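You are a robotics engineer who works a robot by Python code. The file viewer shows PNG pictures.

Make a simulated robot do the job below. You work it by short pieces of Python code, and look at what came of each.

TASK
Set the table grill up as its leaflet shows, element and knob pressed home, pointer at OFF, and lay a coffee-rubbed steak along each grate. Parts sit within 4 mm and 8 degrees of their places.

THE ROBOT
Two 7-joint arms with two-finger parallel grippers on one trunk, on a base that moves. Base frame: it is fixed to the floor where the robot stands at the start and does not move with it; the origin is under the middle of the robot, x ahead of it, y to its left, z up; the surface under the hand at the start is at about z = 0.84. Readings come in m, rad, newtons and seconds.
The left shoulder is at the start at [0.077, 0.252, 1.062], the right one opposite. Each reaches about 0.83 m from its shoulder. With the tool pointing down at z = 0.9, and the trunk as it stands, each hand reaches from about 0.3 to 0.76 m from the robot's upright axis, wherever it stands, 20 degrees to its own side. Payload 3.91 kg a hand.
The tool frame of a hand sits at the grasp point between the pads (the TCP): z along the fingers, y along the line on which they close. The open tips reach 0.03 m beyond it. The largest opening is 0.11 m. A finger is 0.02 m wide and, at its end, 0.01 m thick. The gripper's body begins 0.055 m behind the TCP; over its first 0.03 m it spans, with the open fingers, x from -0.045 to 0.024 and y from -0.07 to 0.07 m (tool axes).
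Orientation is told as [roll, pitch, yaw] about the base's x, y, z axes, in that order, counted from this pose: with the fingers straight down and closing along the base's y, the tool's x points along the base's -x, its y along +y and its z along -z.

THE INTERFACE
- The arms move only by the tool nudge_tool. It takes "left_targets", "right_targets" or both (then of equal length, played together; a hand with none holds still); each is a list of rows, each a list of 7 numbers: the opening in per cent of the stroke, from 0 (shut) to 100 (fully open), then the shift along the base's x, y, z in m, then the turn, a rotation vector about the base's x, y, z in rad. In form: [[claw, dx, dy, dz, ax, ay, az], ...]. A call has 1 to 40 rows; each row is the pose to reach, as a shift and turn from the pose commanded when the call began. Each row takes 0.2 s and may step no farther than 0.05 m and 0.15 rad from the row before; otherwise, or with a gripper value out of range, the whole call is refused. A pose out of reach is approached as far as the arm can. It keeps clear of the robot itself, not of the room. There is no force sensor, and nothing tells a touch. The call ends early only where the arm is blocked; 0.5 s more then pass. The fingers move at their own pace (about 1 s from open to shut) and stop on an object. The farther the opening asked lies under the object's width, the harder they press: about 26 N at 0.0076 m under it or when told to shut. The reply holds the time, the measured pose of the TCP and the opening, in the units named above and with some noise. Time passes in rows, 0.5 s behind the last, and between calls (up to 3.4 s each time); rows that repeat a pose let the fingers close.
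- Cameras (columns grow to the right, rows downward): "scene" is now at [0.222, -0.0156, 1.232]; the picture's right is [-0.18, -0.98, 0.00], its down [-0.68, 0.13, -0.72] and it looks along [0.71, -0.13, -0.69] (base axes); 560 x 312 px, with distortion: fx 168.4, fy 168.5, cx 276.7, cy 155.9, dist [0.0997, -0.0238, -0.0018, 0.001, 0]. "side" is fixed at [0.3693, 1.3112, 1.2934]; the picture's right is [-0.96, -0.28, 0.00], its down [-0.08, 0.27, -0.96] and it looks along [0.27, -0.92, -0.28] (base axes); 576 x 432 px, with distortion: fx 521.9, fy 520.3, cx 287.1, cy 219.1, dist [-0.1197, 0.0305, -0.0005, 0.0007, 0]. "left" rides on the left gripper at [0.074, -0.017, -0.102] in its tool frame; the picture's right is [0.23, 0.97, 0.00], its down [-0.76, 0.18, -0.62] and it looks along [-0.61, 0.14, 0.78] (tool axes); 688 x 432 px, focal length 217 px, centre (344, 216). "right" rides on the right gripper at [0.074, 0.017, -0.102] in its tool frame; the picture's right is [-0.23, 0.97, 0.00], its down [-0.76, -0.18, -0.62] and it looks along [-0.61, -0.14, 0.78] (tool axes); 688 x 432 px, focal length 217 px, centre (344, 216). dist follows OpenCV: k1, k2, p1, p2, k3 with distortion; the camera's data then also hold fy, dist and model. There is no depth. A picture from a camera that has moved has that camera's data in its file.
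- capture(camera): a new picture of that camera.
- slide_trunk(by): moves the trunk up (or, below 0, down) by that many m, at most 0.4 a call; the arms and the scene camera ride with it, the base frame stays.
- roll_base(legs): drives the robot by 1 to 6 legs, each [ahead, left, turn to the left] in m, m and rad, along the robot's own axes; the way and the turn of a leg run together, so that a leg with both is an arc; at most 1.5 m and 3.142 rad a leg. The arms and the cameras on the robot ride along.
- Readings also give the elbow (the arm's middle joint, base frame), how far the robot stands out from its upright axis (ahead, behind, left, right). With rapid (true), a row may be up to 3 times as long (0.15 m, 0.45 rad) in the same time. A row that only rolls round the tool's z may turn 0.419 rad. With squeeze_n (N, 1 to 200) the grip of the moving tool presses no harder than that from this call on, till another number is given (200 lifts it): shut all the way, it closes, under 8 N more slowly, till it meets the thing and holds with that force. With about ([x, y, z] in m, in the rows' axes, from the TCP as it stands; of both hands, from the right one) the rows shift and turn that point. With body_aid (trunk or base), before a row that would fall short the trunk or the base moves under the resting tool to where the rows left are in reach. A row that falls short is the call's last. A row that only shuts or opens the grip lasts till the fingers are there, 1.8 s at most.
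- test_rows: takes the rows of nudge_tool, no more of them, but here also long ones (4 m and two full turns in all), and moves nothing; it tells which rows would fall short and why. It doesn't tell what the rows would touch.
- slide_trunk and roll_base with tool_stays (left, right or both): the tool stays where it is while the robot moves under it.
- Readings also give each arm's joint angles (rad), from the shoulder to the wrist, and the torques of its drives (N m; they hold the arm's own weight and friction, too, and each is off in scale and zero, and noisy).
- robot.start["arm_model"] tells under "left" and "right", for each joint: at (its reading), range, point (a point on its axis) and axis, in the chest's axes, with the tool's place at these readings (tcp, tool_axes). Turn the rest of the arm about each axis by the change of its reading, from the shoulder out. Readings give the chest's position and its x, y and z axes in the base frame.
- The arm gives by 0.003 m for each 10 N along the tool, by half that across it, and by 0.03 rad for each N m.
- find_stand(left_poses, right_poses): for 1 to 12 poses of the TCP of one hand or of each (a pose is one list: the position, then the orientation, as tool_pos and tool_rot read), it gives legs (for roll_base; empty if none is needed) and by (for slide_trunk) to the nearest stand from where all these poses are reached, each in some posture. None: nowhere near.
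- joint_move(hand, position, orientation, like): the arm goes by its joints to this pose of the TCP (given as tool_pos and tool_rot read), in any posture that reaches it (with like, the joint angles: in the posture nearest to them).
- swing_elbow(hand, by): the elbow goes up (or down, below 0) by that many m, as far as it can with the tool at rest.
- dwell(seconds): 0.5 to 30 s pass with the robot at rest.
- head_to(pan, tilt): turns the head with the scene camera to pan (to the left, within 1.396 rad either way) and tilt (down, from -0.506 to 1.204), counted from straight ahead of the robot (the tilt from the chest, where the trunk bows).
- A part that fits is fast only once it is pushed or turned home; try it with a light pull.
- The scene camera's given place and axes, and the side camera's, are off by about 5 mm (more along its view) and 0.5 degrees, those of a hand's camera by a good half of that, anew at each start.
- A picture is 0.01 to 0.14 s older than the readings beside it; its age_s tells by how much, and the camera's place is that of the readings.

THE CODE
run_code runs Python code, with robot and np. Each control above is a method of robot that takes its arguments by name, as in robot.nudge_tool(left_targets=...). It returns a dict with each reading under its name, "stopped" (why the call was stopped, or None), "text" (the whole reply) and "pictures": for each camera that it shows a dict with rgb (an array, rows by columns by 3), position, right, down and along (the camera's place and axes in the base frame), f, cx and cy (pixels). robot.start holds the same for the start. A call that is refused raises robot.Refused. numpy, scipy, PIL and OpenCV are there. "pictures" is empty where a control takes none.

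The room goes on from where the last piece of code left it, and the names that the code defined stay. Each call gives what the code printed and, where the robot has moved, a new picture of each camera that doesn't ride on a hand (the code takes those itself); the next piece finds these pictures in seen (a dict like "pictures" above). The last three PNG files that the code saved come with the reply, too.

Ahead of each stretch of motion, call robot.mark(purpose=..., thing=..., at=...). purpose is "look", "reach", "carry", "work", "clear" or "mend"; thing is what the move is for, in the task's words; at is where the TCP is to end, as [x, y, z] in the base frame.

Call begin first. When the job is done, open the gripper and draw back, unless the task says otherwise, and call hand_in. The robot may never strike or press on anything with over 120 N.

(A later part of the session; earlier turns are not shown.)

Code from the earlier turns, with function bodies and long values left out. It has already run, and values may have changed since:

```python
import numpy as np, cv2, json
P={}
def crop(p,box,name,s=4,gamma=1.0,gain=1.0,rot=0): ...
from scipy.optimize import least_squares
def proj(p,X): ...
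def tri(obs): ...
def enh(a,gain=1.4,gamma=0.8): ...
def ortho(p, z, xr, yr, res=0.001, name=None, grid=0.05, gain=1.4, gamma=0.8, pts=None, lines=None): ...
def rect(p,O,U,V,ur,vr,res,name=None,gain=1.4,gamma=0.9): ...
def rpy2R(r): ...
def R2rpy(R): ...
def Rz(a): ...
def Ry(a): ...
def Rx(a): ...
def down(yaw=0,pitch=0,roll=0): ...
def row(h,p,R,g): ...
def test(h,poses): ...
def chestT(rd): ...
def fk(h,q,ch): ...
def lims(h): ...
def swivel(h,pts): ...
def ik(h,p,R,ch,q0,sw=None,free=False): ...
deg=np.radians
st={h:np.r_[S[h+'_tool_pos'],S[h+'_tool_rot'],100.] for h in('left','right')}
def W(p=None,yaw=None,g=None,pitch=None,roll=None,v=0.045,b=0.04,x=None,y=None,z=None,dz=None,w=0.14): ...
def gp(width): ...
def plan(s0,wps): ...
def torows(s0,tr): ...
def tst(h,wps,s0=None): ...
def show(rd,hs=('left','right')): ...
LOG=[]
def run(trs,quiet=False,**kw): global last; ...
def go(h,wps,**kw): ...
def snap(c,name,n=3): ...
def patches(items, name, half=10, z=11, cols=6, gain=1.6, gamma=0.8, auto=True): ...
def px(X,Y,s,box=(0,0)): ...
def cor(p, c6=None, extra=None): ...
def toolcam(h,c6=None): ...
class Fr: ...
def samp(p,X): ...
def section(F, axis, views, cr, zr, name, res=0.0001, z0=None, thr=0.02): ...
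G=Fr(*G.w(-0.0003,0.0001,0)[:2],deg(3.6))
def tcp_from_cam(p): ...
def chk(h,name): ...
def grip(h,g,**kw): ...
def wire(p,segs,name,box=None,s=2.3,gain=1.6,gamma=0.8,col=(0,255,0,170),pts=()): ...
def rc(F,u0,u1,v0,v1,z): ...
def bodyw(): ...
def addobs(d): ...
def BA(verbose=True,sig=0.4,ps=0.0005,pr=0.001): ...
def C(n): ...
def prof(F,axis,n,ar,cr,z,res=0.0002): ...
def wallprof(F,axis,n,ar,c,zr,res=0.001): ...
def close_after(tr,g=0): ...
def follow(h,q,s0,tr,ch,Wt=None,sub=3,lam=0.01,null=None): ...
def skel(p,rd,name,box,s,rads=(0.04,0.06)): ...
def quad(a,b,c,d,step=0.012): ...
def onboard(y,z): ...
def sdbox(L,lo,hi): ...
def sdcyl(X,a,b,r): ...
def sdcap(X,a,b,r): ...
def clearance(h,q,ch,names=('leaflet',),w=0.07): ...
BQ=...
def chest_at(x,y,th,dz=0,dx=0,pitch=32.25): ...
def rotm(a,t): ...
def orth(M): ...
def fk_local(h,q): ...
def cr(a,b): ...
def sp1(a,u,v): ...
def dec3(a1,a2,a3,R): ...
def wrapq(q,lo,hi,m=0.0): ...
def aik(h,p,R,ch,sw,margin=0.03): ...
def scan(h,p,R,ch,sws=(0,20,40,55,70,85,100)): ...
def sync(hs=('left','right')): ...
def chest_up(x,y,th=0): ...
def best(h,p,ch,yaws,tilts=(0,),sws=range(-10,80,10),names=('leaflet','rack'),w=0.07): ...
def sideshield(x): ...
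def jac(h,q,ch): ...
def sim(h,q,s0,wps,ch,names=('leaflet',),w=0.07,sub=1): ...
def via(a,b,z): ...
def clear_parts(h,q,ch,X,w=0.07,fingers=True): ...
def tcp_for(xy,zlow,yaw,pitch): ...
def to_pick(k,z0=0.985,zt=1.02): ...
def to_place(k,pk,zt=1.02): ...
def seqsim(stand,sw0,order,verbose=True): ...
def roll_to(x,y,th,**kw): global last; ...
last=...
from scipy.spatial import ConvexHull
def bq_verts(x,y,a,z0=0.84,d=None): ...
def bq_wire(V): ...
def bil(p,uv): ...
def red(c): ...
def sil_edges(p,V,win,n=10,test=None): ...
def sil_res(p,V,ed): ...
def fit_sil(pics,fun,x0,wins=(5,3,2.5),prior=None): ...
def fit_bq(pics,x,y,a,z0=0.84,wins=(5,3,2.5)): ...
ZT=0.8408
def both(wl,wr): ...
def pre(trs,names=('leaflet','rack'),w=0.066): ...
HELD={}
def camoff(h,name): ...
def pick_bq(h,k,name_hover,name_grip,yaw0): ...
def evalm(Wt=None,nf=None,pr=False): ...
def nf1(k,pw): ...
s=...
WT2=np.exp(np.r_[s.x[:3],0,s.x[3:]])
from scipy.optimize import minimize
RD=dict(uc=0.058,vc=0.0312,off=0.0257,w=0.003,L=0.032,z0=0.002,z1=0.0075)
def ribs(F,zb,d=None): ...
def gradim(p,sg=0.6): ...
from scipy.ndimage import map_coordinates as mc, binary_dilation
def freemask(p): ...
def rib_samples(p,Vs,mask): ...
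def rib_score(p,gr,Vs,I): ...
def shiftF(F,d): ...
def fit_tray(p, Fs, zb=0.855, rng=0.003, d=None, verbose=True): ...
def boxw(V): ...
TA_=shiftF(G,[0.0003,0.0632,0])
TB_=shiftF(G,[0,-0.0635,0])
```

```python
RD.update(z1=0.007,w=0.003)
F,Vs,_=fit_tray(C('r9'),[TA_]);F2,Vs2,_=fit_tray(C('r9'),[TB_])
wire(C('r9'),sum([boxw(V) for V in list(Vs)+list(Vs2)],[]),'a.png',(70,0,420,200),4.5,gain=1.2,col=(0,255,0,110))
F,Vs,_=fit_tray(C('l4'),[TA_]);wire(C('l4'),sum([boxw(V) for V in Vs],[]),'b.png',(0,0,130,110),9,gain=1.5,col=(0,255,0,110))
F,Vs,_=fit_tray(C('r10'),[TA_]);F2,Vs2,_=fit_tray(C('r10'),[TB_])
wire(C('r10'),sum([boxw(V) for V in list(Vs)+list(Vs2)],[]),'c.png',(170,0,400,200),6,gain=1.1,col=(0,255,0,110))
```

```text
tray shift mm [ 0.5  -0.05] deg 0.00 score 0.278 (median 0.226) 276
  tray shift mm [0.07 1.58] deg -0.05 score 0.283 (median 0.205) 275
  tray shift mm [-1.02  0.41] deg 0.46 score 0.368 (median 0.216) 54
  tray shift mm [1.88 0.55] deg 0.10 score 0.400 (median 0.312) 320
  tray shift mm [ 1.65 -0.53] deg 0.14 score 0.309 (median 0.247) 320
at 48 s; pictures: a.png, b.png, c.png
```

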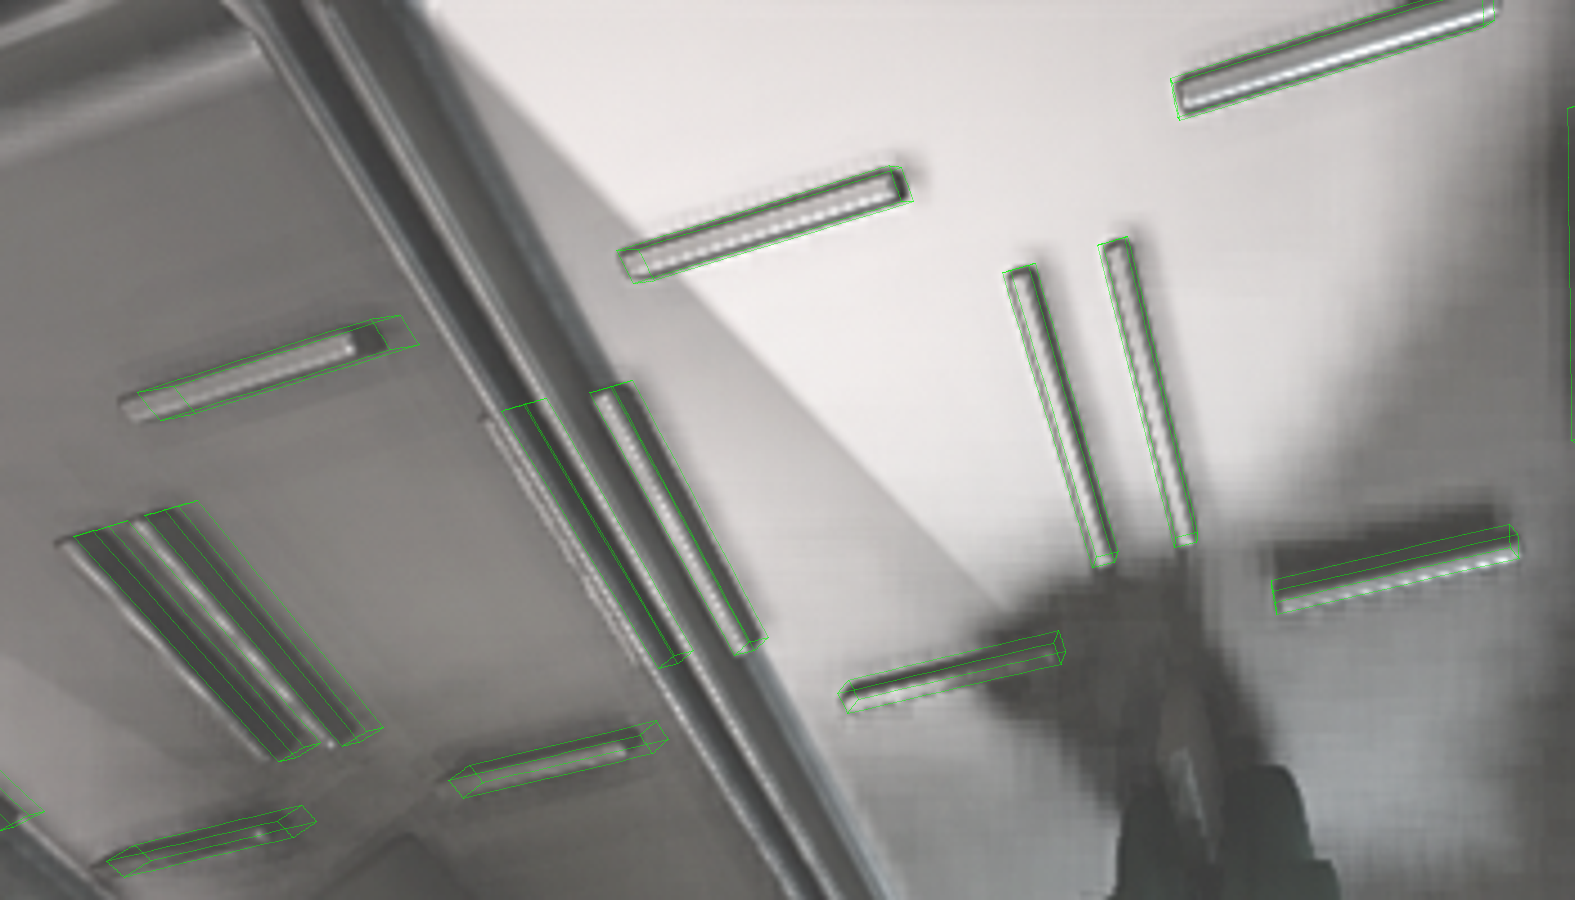

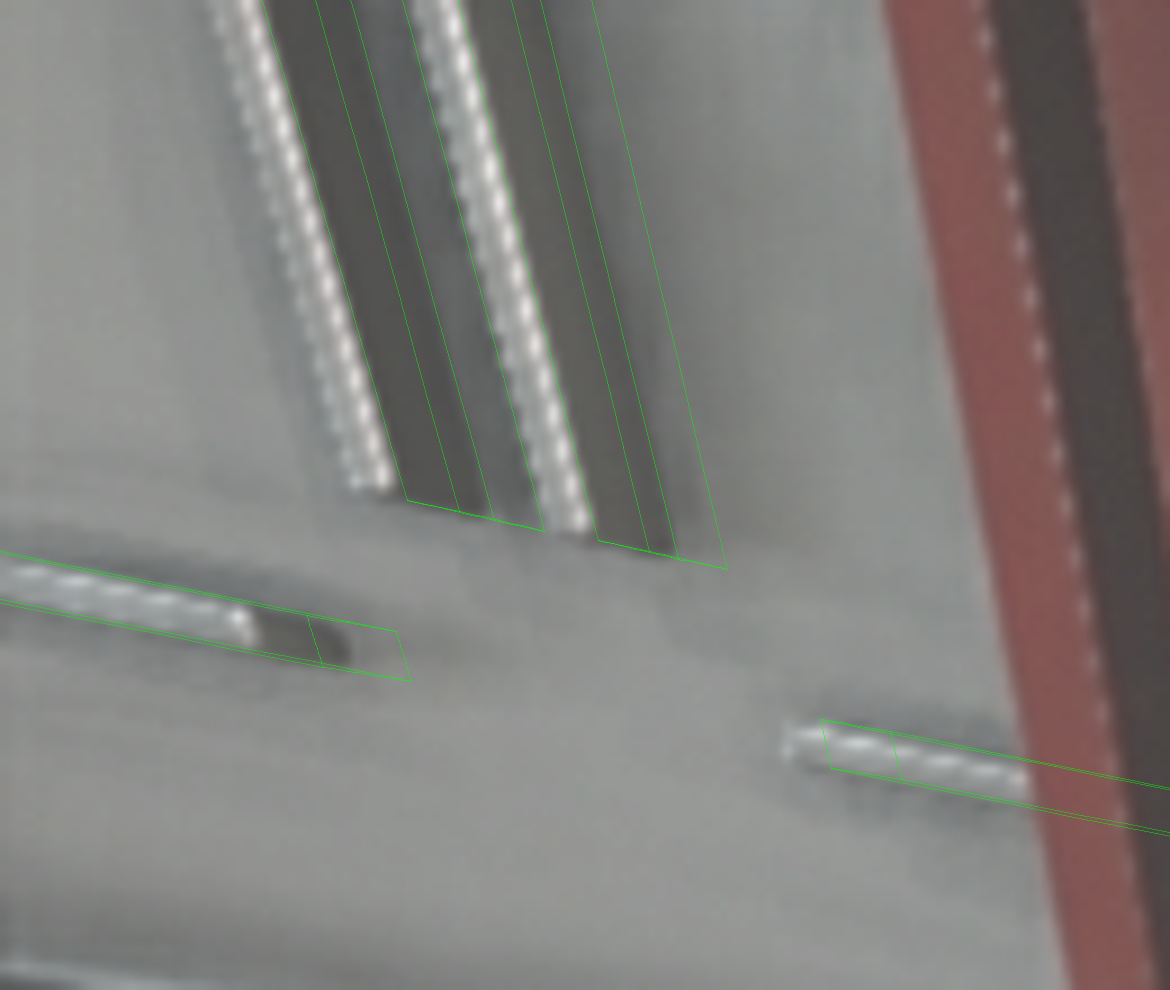

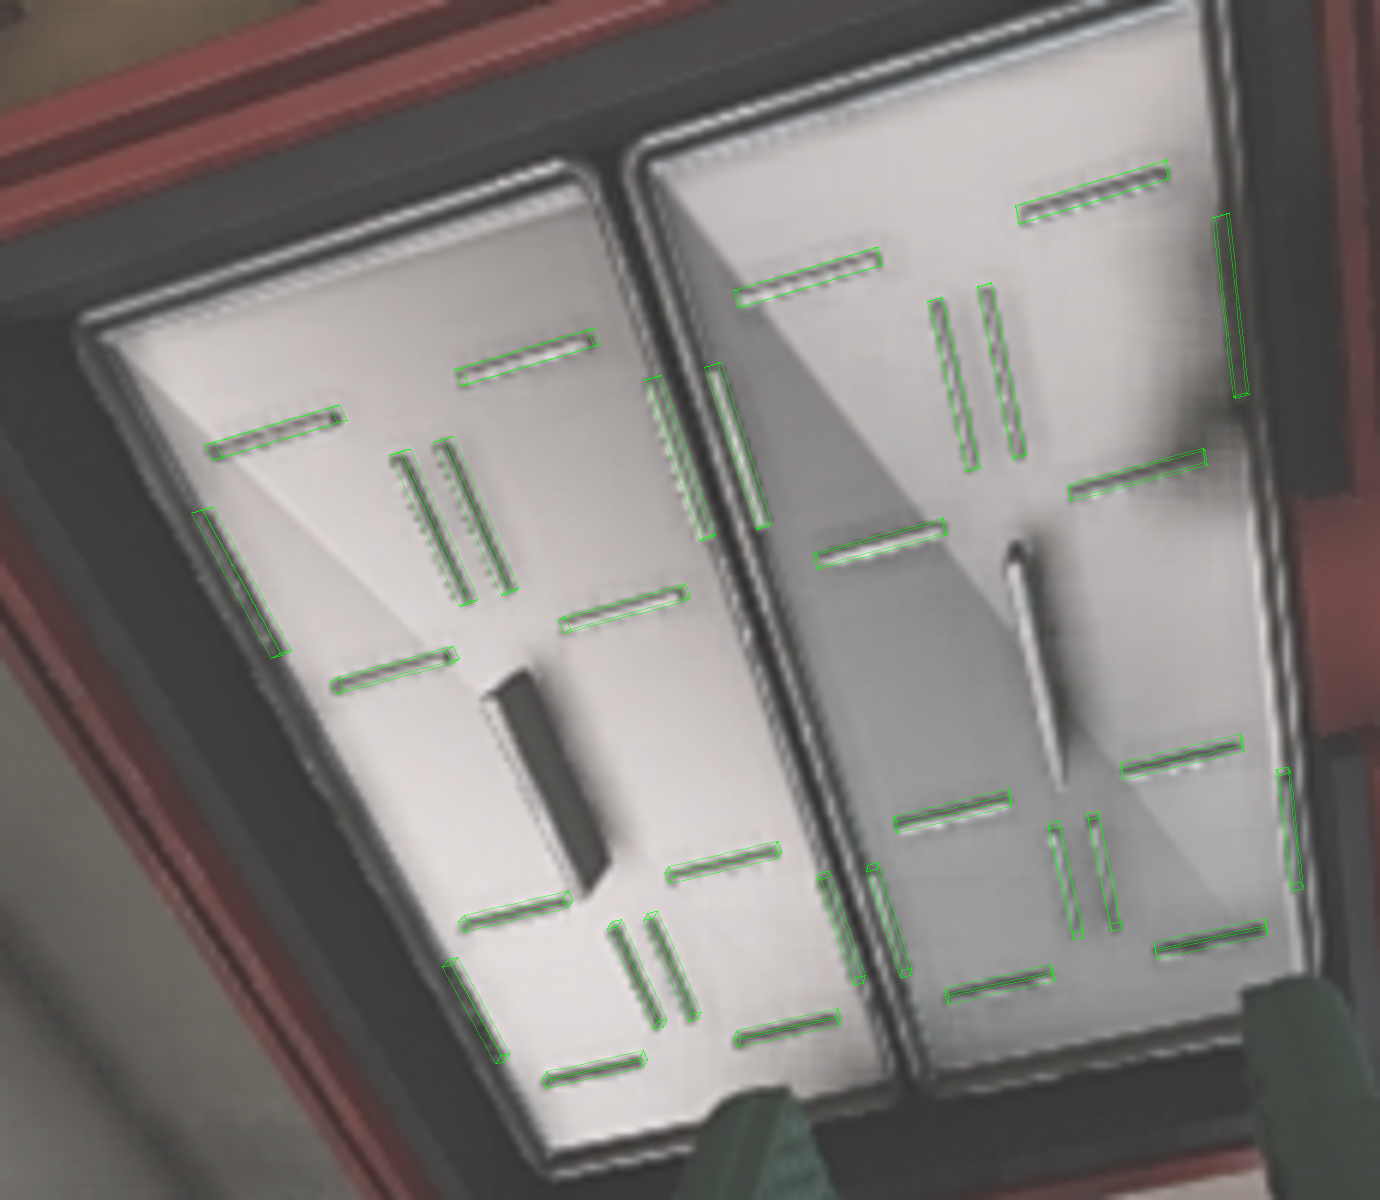

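```python
def rib_samples(p,Vs,mask):
    I=[];c0=p['position']
    for r,V in enumerate(Vs):
        uv=proj(p,V)
        if not np.all(np.isfinite(uv)) or np.abs(uv).max()>1500: continue
        cen=V.mean(0);E=[]
        for i in range(4):
            j=(i+1)%4;E.append((i+4,j+4));m=(V[i]+V[j])/2;nn=np.r_[(m-cen)[:2],0];nn/=np.linalg.norm(nn)
            if nn@(c0-m)/np.linalg.norm(c0-m)>0.15: E.append((i,j))
        for i,j in E:
            L=np.linalg.norm(V[j]-V[i])
            for t in(np.linspace(0.1,0.9,8) if L>0.02 else(0.35,0.5,0.65)):
                c=uv[i]+(uv[j]-uv[i])*t;X=V[i]+(V[j]-V[i])*t
                if not(3<c[0]<684 and 3<c[1]<428 and mask[int(c[1]),int(c[0])]): continue
                Lg=G.l(X+(c0-X)*(0.9145-X[2])/(c0[2]-X[2]))
                if abs(Lg[0])>0.117 or abs(Lg[1])>0.13: continue
                I.append((r,i,j,t))
    I=np.array(I);return I[:,0].astype(int),I[:,1].astype(int),I[:,2].astype(int),I[:,3]
for n in('r9','r10','l4','l3','r5'):
    print(n);fit_tray(C(n),[TA_],rng=0.004)
    if n in('r9','r10','l3'): fit_tray(C(n),[TB_],rng=0.004)
def pocket(pk):
    F=TA_ if pk[1]<2 else TB_;return Fr(*F.w((-1,1)[pk[0]]*RD['uc'],(1,-1)[pk[1]%2]*RD['vc'],0)[:2],F.a)
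def tcp_place(h,xy,zb,yaw,pitch):
    return np.r_[xy[:2],zb]-down(yaw,pitch)@HELD[h]['V'][:4].mean(0)
def pre(trs,names=('leaflet','rack'),w=0.066):
    ch=chestT(last)
    for h,t in trs.items():
        for nm,kw in(('plain',{}),('weighted',dict(Wt=WT2)),('repel',dict(null=lambda q:nf1(0.1,9)(h,q)))):
            qs,err=follow(h,last[h+'_joint angles'],st[h],t,ch,sub=1,**kw);lo,hi=lims(h);o=''
            for nme in names:
                cl=[clearance(h,x,ch,(nme,),w) for x in qs];i=int(np.argmin([c[0] for c in cl]));o+=' | %s %.0f %s at %s'%(nme,cl[i][0]*1000,cl[i][2],np.round(t[i][:3],2))
            m=np.minimum(qs-lo,hi-qs);print(' ',h,nm,'end sw %.0f'%np.degrees(swivel(h,fk(h,qs[-1],ch)[2])),'j%d %.2f'%(m.min(0).argmin()+1,m.min()),'err %.0f'%(err.max()*1000),o)
    n=max(len(t) for t in trs.values());T={h:np.array(list(t)+[t[-1]]*(n-len(t))) for h,t in trs.items()};ix=np.unique(np.linspace(0,n-1,min(n,40)).round().astype(int))
    tx=robot.test_rows(**{h+'_targets':torows(st[h],t[ix]) for h,t in T.items()})['text'];print(n,'rows',tx);return 'every row' in tx
pk=pocket((1,0));yw=pk.a-np.pi/2;t=tcp_place('left',(pk.x,pk.y),0.872,yw,st['left'][4]);print(t)
trs={'left':plan(st['left'],[W((0.52,0.158,0.985),v=0.035,b=0.04),W((0.545,0.02,0.985),yaw=deg(-60),b=0.05),W((t[0]+0.008,t[1]-0.012,0.965),yaw=yw,b=0.03),W(t,v=0.02)])}
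pre(trs)
```

```text
r9
  tray shift mm [0.7  3.06] deg 0.32 score 0.275 (median 0.202) 415
  tray shift mm [-0.12  1.69] deg 0.03 score 0.276 (median 0.180) 381
r10
  tray shift mm [2.13 0.04] deg 0.09 score 0.379 (median 0.275) 484
  tray shift mm [ 1.85 -0.58] deg 0.01 score 0.291 (median 0.223) 412
l4
  tray shift mm [-1.11 -2.05] deg -0.05 score 0.355 (median 0.183) 66
l3
  tray shift mm [ 0.   -0.24] deg 0.15 score 0.250 (median 0.211) 272
  tray shift mm [0.65 1.14] deg 0.12 score 0.241 (median 0.201) 220
r5
  tray shift mm [-1.82 -0.23] deg 0.14 score 0.258 (median 0.182) 385
[ 0.458 -0.002  0.907]
  left plain end sw 18 j3 0.42 err 0  | leaflet 31 cam at [0.52 0.16 0.96] | rack 34 hand at [0.51 0.16 0.89]
  left weighted end sw 15 j3 0.41 err 0  | leaflet 31 cam at [0.52 0.16 0.96] | rack 34 hand at [0.51 0.16 0.89]
  left repel end sw 15 j3 0.43 err 0  | leaflet 31 cam at [0.52 0.16 0.96] | rack 34 hand at [0.51 0.16 0.89]
17 rows every row is in reach
at 48 s; pictures: scene, side
```

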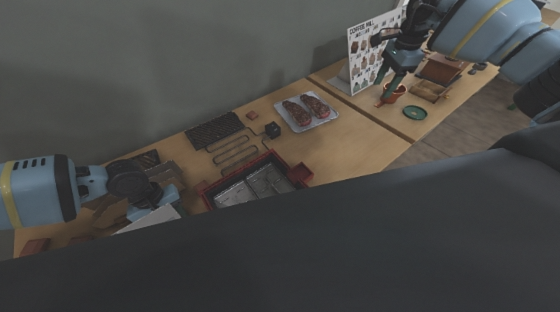

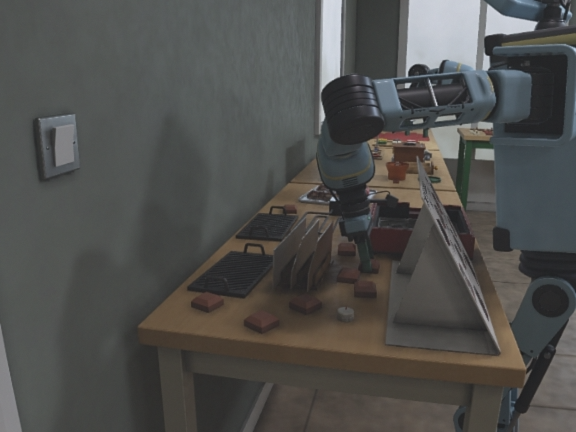

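```python
robot.mark(purpose="carry", thing="first briquette", at=[float(t[0]),float(t[1]),0.894])
run(trs)
def align(h,name,pk,img='a.png'):
    global AL
    p=chk(h,name);t,R=tcp_from_cam(p);V=t+HELD[h]['V']@R.T
    c=V[:4].mean(0);e=V[0]-V[3];a=np.degrees(np.arctan2(e[1],e[0]))
    r=fit_bq([p],c[0],c[1],a,z0=c[2],wins=(3,2.5));Vn=bq_verts(r[0],r[1],deg(r[2]),c[2])
    print('  slip mm',np.round((np.array(r[:2])-c[:2])*1000,1),'bottom z %.4f'%c[2],'tilt',np.round((V[:4,2]-c[2])*1000,1))
    F0=TA_ if pk[1]<2 else TB_;F,Vs,_=fit_tray(p,[F0],rng=0.004)
    pc=F.w((-1,1)[pk[0]]*RD['uc'],(1,-1)[pk[1]%2]*RD['vc'],0.857);d=pc[:2]-np.array(r[:2]);da=(np.degrees(F.a)-r[2]+45)%90-45
    print('  to pocket mm',np.round(d*1000,1),'deg %.2f'%da);AL=dict(d=d,da=deg(da),zb=c[2])
    uv=proj(p,c).astype(int);wire(p,sum([boxw(V_) for V_ in Vs],[])+bq_wire(Vn),img,(max(uv[0]-170,0),0,min(uv[0]+170,688),260),4.2,gain=1.4,col=(0,255,0,120))
    print('  clearance',clearance(h,last[h+'_joint angles'],chestT(last)))
align('left','l6',(1,0))
```

```text
left pos [0.4578, -0.0006, 0.9082] rot [  0.3  15.  -86.1] w 0.0453 err mm [-0.5  1.2  0.8] 
   q [ 1.686  0.255 -2.058  1.869  1.511 -1.342  0.464] elbow [0.5483, 0.2109, 1.2333] sw 18 tq [16.71, 0.47, 7.6, 2.07, 0.11, -0.39, -0.01]
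t 51.7 stopped None base [0.13, 0.0273, -0.348] chest [0.1167, 0.0347, 1.2594] [0.9316, -0.3349, -0.1413]
{"left joints allow a turn about the tool's z of": [3.316, -2.618]}
l6 tcp by camera [0.4575, -0.0014, 0.9088] [  0.21  14.95 -86.2 ] minus cmd mm [-0.8  0.5  1.4]
  bq (0.4572, 0.0056) -86.9 deg  res 0.18 n [41]
  slip mm [-0.6 -0.8] bottom z 0.8734 tilt [ 0.2 -0.1 -0.2  0.1]
  tray shift mm [-0.99  0.18] deg 0.09 score 0.242 (median 0.191) 323
  to pocket mm [0.2 0.6] deg 0.62
  clearance (np.float64(0.0332938004666391), 'leaflet', 'cam')
at 52 s; pictures: scene, side, a.png
```

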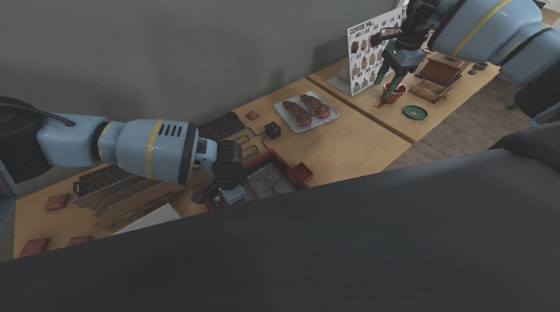

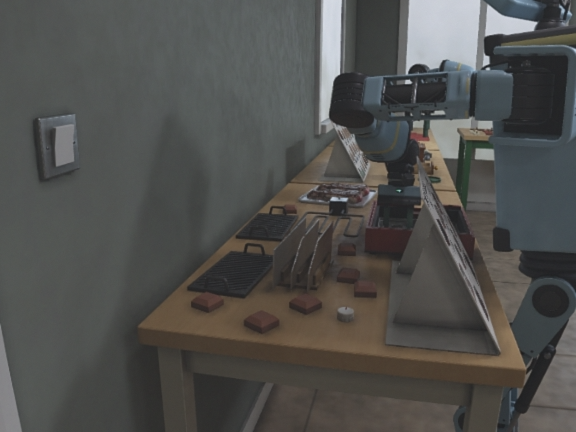

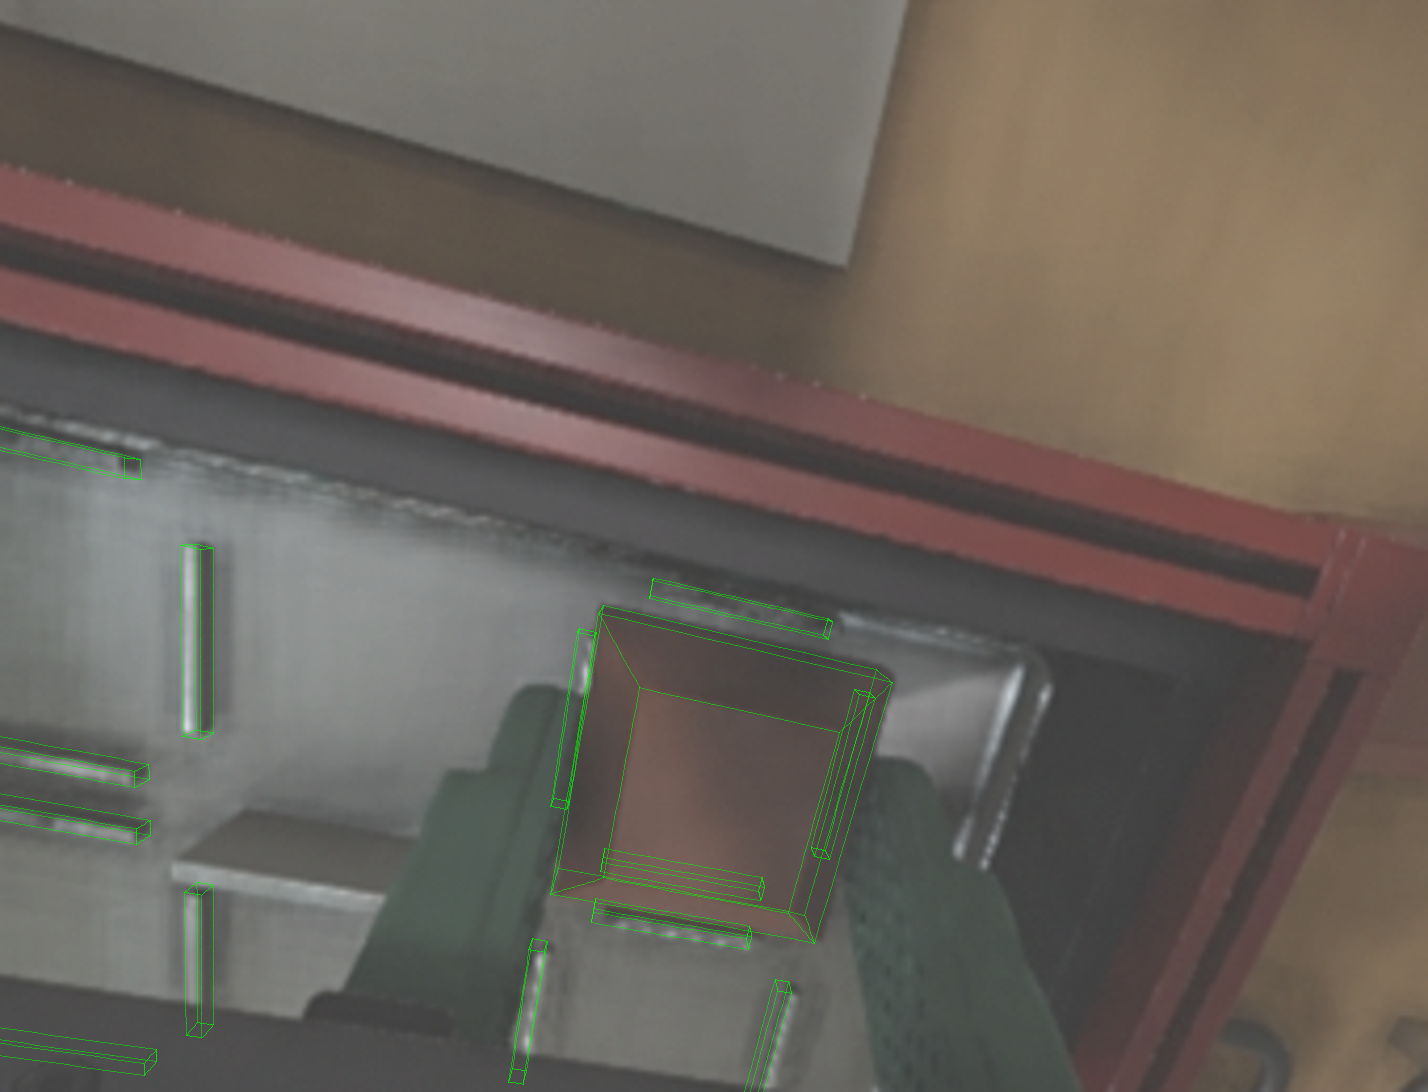

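```python
def lower(h,d=(0,0),da=0,zb=0.8593):
    s=st[h];return go(h,[W((s[0]+d[0],s[1]+d[1],s[2]+zb-AL['zb']),yaw=s[5]+da,v=0.008)])
lower('left',(0,0.0002),deg(0.3))
align('left','l7',(1,0))
```

```text
left pos [0.458, -0.0022, 0.8948] rot [  0.1  14.9 -86.2] w 0.0453 err mm [-0.3 -0.6  1.5] 
   q [ 1.66   0.248 -2.07   1.845  1.492 -1.33   0.456] elbow [0.5494, 0.2101, 1.2234] sw 18 tq [14.46, 0.56, 7.24, 2.31, -0.05, 0.12, 0.12]
t 52.5 stopped None base [0.13, 0.0273, -0.348] chest [0.1167, 0.0348, 1.2594] [0.9316, -0.3348, -0.1411]
{"left joints allow a turn about the tool's z of": [3.316, -2.793]}
l7 tcp by camera [0.4578, -0.0018, 0.8957] [  0.12  14.99 -86.2 ] minus cmd mm [-0.5 -0.2  2.4]
  bq (0.4574, 0.0053) -85.7 deg  res 0.09 n [24]
  slip mm [-0.5 -0.8] bottom z 0.8603 tilt [ 0.2 -0.1 -0.2  0.1]
  tray shift mm [-1.72 -0.58] deg -0.02 score 0.234 (median 0.181) 319
  to pocket mm [-0.6  0.1] deg -0.68
  clearance (np.float64(0.03257344436605289), 'leaflet', 'fore')
at 53 s; pictures: scene, side, a.png
```

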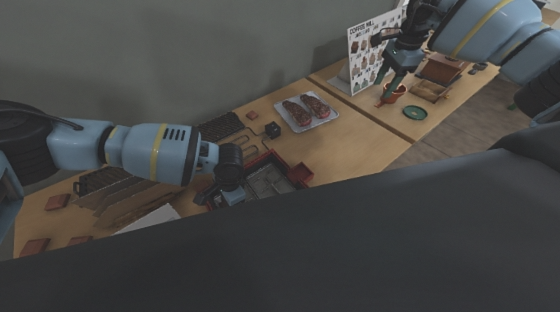

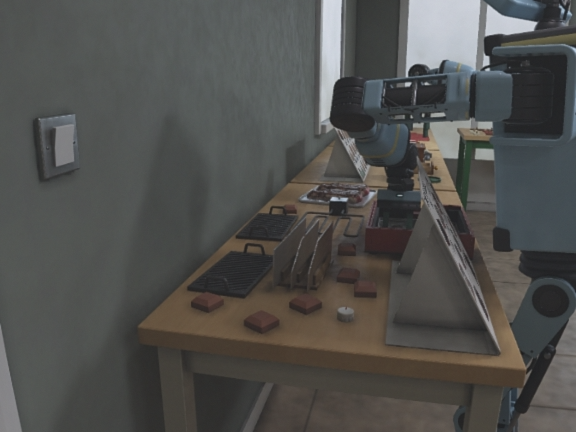

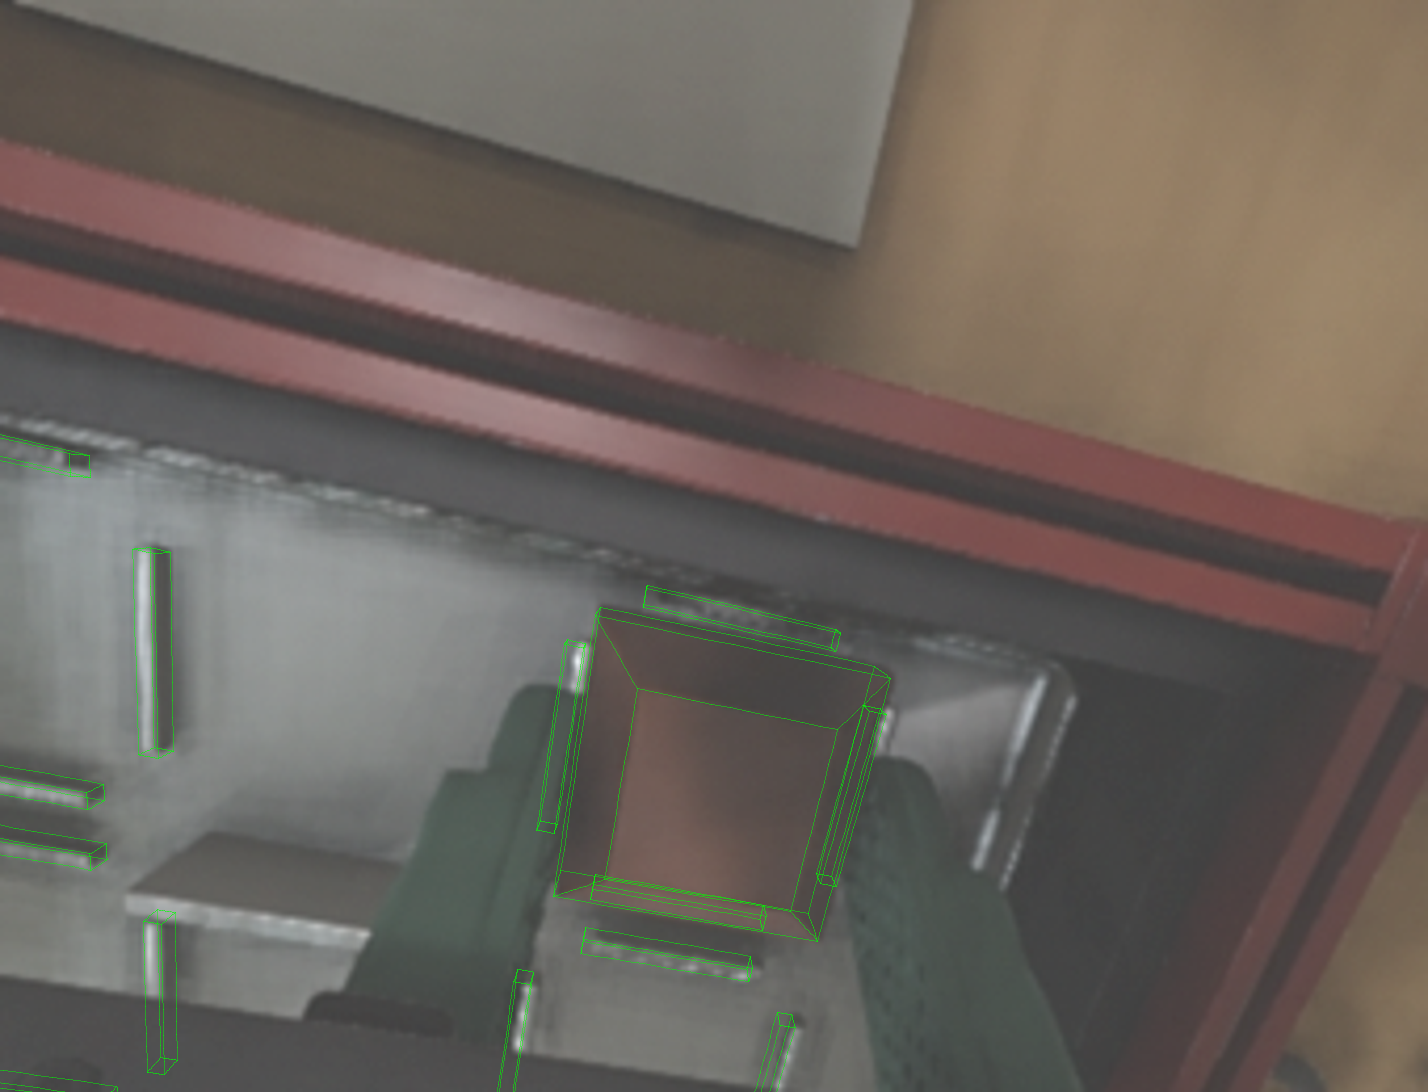

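```python
def fit_tray(p,Fs,zb=0.855,rng=0.003,d=None,verbose=True,zr=0.003):
    gr=gradim(p);m=freemask(p);F0=Fs[0];A=np.array(sum([ribs(F,zb,d) for F in Fs],[]));L=F0.l(A);c=F0.l(p['position'])
    def Vs(x): return shiftF(F0,x).w(L[...,0],L[...,1],L[...,2]+x[3])
    I=rib_samples(p,Vs([0,0,0,0]),m);g=np.arange(-rng,rng+1e-6,0.0007);cand=[]
    for z in(np.arange(-zr,zr+1e-6,0.0015) if zr else[0]):
        sc=np.array([[rib_score(p,gr,Vs([a,b,0,z]),I) for b in g] for a in g]);i,j=np.unravel_index(sc.argmax(),sc.shape);cand.append((sc.max(),g[i],g[j],z))
    rs=[]
    for _,a,b,z in sorted(cand)[::-1][:3]:
        x0=np.array([a*1000,b*1000,0,z*1000]);u=np.array([1e-3,1e-3,1/200,1e-3 if zr else 0])
        r=minimize(lambda x:-rib_score(p,gr,Vs(x*u),I),x0,method='Nelder-Mead',options=dict(initial_simplex=x0+np.vstack([np.zeros(4),np.eye(4)*0.5]),xatol=0.05,fatol=1e-5));rs.append((r.fun,r.x*u))
    f,x=min(rs,key=lambda t:t[0])
    if verbose: print('  tray shift mm',np.round(x[:2]*1000,2),'deg %.2f'%np.degrees(x[2]),'dz %.1f'%(x[3]*1000),'score %.3f (median %.3f)'%(-f,np.median(sc)),len(I[0]))
    F=shiftF(F0,x);F.dz=x[3];return F,Vs(x),-f
for n in('l6','l7','r10','r5','r9'):
    print(n);F,Vs,_=fit_tray(C(n),[TA_],rng=0.0035)
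    if n=='l7': wire(C(n),sum([boxw(V) for V in Vs],[]),'a.png',(100,90,440,260),4.5,gain=1.7,col=(0,255,0,110))
for n in('l6','l7'):
    section(G,'u',[(n,(0.02,0.08))],(0.12,0.16),(0.89,0.925),'d.png',z0=0.9145,thr=0.15)
    section(G,'v',[(n,(0.09,0.12))],(0.11,0.14),(0.89,0.925),'d.png',z0=0.9145,thr=0.1)
crop(P['l7'],(280,110,420,250),'b.png',9,0.7,2.2)
```

```text
l6
  tray shift mm [0.26 0.98] deg 0.18 dz 2.5 score 0.258 (median 0.192) 323
l7
  tray shift mm [0.01 0.79] deg 0.04 dz 2.7 score 0.254 (median 0.187) 319
r10
  tray shift mm [ 2.45 -0.34] deg 0.10 dz 1.0 score 0.380 (median 0.274) 484
r5
  tray shift mm [-1.43 -0.59] deg -0.02 dz 2.1 score 0.286 (median 0.186) 385
r9
  tray shift mm [0.89 1.92] deg 0.20 dz 1.0 score 0.279 (median 0.204) 415
l6 cam (0.1337,1.0272) 111.1(0.24) 122.0(0.34) 124.3(0.23) 126.7(0.29) 128.8(0.28) 136.1(0.84) 140.5(1.12) 142.7(0.21) 144.5(0.89) 148.7(0.34) 160.0(0.65)
l6 cam (0.0410,1.0272) 91.1(0.43) 92.2(0.63) 123.2(0.28) 127.8(0.36) 131.6(0.28) 136.0(0.30)
l7 cam (0.1332,1.0141) 113.3(0.23) 122.9(0.17) 124.1(0.20) 126.0(0.22) 127.7(0.19) 128.5(0.25) 135.5(0.83) 140.0(1.16) 142.1(0.21) 144.0(0.94) 148.2(0.40) 158.2(0.71)
l7 cam (0.0413,1.0141) 122.2(0.29) 126.9(0.37) 130.6(0.30) 135.1(0.29)
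at 53 s; pictures: a.png, d.png, b.png
```

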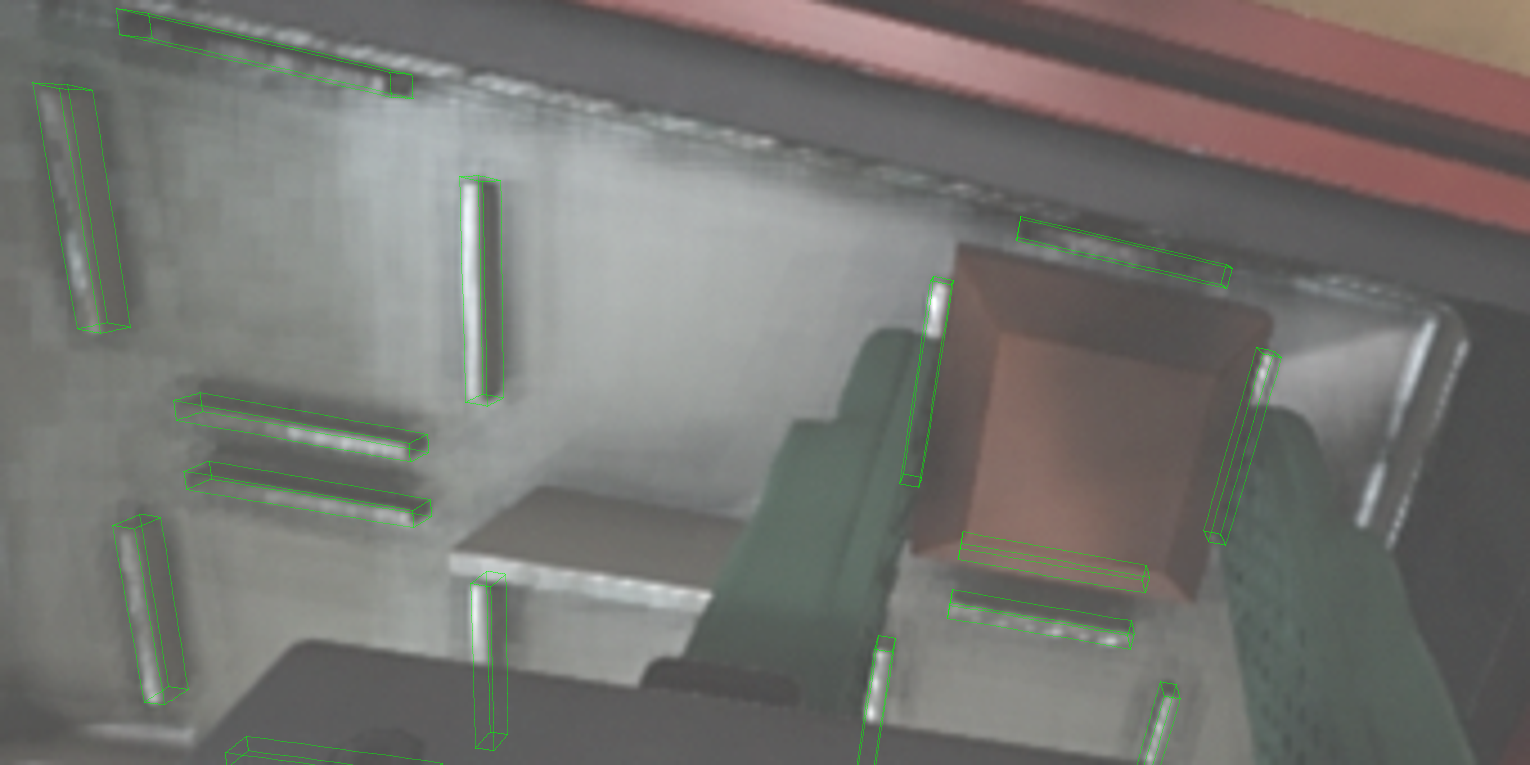

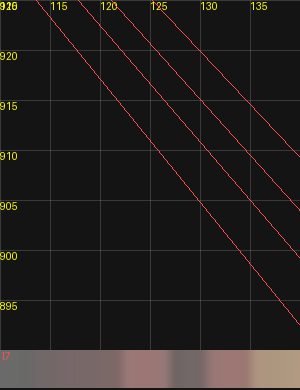

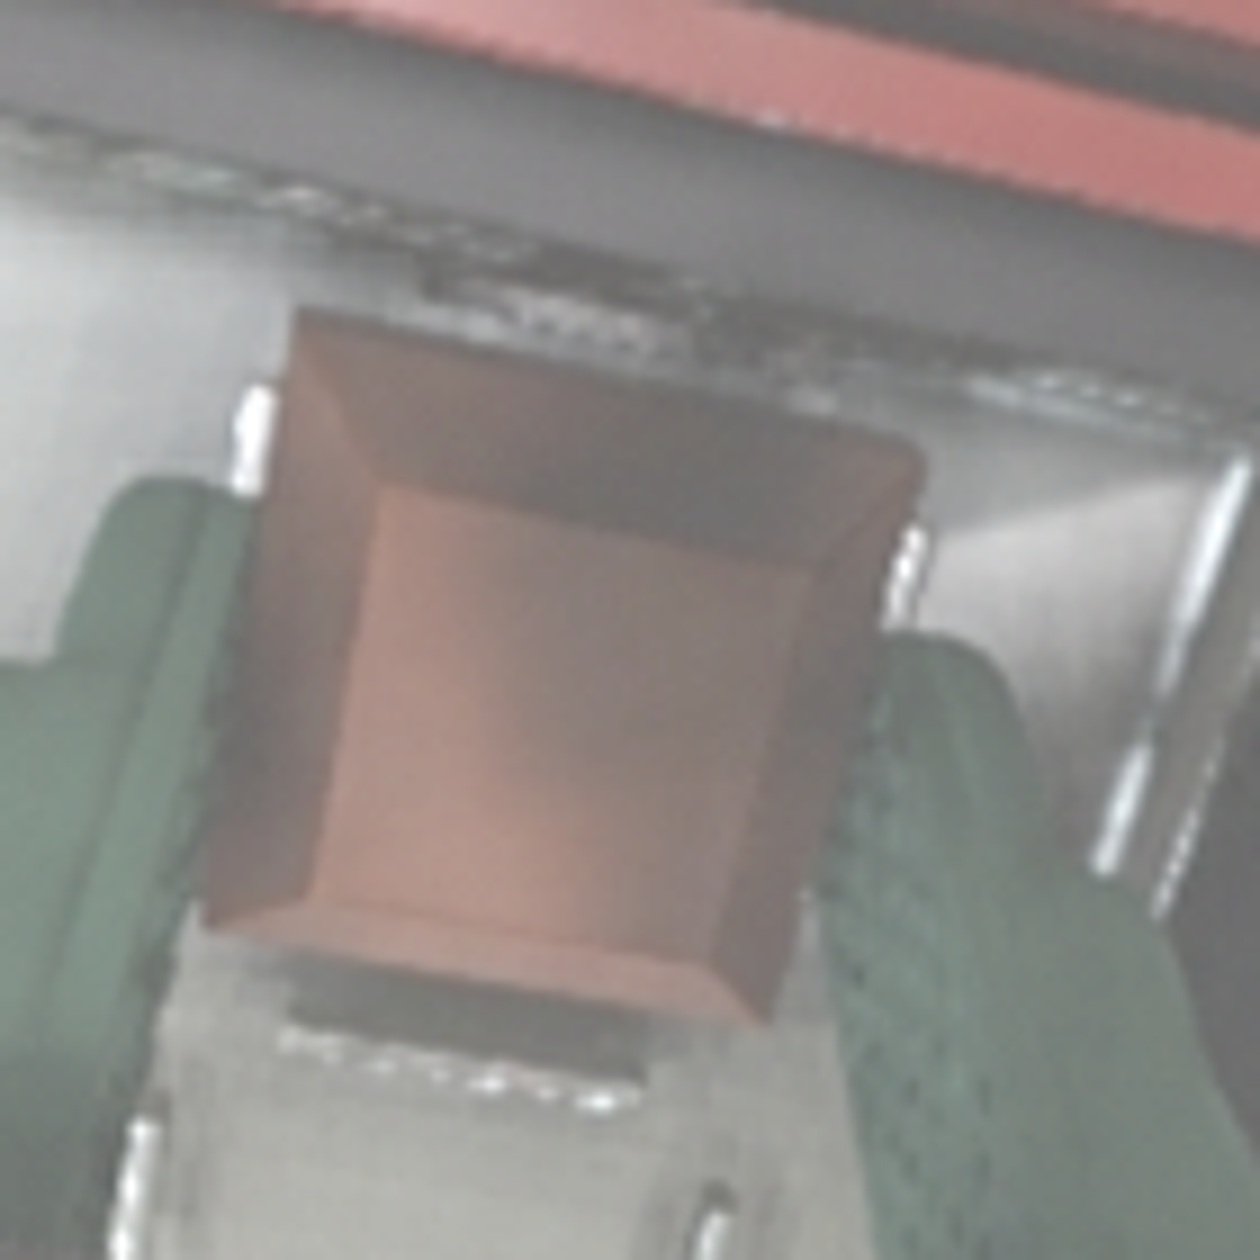

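```python
ZB={'left':0.8575,'right':0.8562}
def align(h,name,pk,img='a.png'):
    global AL
    p=chk(h,name);t,R=tcp_from_cam(p);V=t+HELD[h]['V']@R.T
    c=V[:4].mean(0);e=V[0]-V[3];a=np.degrees(np.arctan2(e[1],e[0]))
    r=fit_bq([p],c[0],c[1],a,z0=c[2],wins=(3,2.5));
    print('  slip mm',np.round((np.array(r[:2])-c[:2])*1000,1),'bottom z %.4f'%c[2],'tilt',np.round((V[:4,2]-c[2])*1000,1))
    F0=TA_ if pk[1]<2 else TB_;F,Vs,_=fit_tray(p,[F0],zb=ZB[h],rng=0.0035,zr=0.0015)
    pc=F.w((-1,1)[pk[0]]*RD['uc'],(1,-1)[pk[1]%2]*RD['vc'],0.857);d=pc[:2]-(np.array(r[:2])+c[:2])/2;da=(np.degrees(F.a)-a+45)%90-45
    print('  to pocket mm',np.round(d*1000,1),'deg %.2f'%da,'bottom over tray floor mm %.1f'%((c[2]-ZB[h]-F.dz-0.002)*1000));AL=dict(d=d,da=deg(da),zb=c[2]-F.dz*0.5-ZB[h]+0.8575)
    uv=proj(p,c).astype(int);wire(p,sum([boxw(V_) for V_ in Vs],[])+bq_wire(V),img,(max(uv[0]-190,0),0,min(uv[0]+190,688),260),3.8,gain=1.5,col=(0,255,0,120))
    print('  clearance',clearance(h,last[h+'_joint angles'],chestT(last)))
def open_first(h,wps,g=58,dz=0.001):
    s=st[h].copy();s[6]=g;s[2]+=dz;s1=s.copy();return np.vstack([s,s,plan(s1,wps)])
b=tcp_for(BQ[3][:2],0.8435,deg(BQ[3][2]),0);t=st['left']
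trs={'left':open_first('left',[W((t[0]+0.004,t[1]-0.006,0.965),v=0.03,b=0.025),W((0.55,0.02,0.985),yaw=deg(-55),pitch=deg(10),g=60,b=0.05),W((0.56,0.20,0.985),yaw=deg(0.4),pitch=0,b=0.03),W((b[0],b[1],0.945),v=0.03,b=0.02),W(z=0.91,v=0.025)])}
if pre(trs):
    robot.mark(purpose="reach", thing="second briquette", at=[float(v) for v in b])
```

```text
left plain end sw 19 j4 0.33 err 0  | leaflet 25 cam at [ 0.48 -0.    0.97] | rack 26 finger at [0.55 0.06 0.98]
  left weighted end sw 26 j3 0.17 err 0  | leaflet 25 cam at [ 0.48 -0.    0.97] | rack 26 finger at [0.55 0.06 0.98]
  left repel end sw 17 j4 0.33 err 0  | leaflet 25 cam at [ 0.48 -0.    0.97] | rack 26 finger at [0.55 0.06 0.98]
19 rows every row is in reach
at 53 s; pictures: scene, side
```

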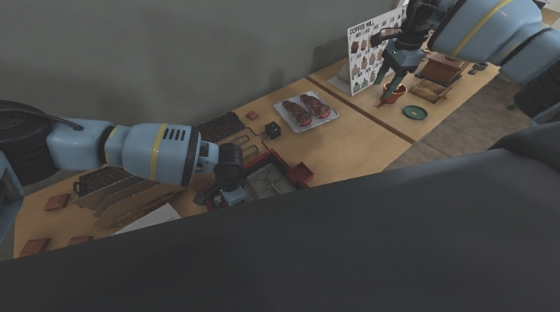

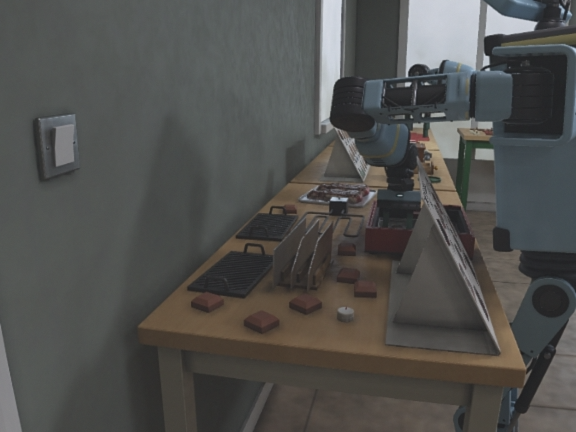

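```python
def open_first(h,wps,g=58):
    s=st[h].copy();s[6]=g;return np.vstack([s,plan(s,wps)])
trs={'left':open_first('left',[W((t[0]+0.004,t[1]-0.008,0.965),v=0.03,b=0.025),W((0.55,0.02,0.985),yaw=deg(-55),pitch=deg(10),g=60,b=0.05),W((0.56,0.20,0.985),yaw=deg(0.4),pitch=0,b=0.03),W((b[0],b[1],0.945),v=0.03,b=0.02),W(z=0.91,v=0.025)])}
run(trs);p=chk('left','l8');fit_bq([p],*BQ[3],z0=ZT)
wire(p,sum([bq_wire(bq_verts(b_[0],b_[1],deg(b_[2]),ZT)) for k,b_ in BQ.items() if k in(3,4,5)],[]),'a.png',s=2)
print(clearance('left',last['left_joint angles'],chestT(last),('leaflet',)))
```

```text
left pos [0.5438, 0.2331, 0.9095] rot [0.1 0.1 0.4] w 0.0652 err mm [ 0.6  0.8 -0.5] 
   q [ 1.772  1.166 -2.182  2.143  1.265 -1.098  1.396] elbow [0.4683, 0.4912, 1.249] sw 20 tq [12.12, 0.26, 7.22, 4.22, -0.06, -0.18, 0.09]
t 56.7 stopped None base [0.13, 0.0273, -0.348] chest [0.117, 0.0346, 1.2592] [0.9314, -0.3348, -0.1428]
{"left joints allow a turn about the tool's z of": [4.363, -1.571]}
l8 tcp by camera [0.5433, 0.2328, 0.9103] [0.06 0.1  0.37] minus cmd mm [0.1 0.5 0.3]
  bq (0.5427, 0.2333) 0.7 deg  res 0.13 n [29]
(np.float64(0.06057244754222831), 'leaflet', 'cam')
at 57 s; pictures: scene, side, a.png
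```

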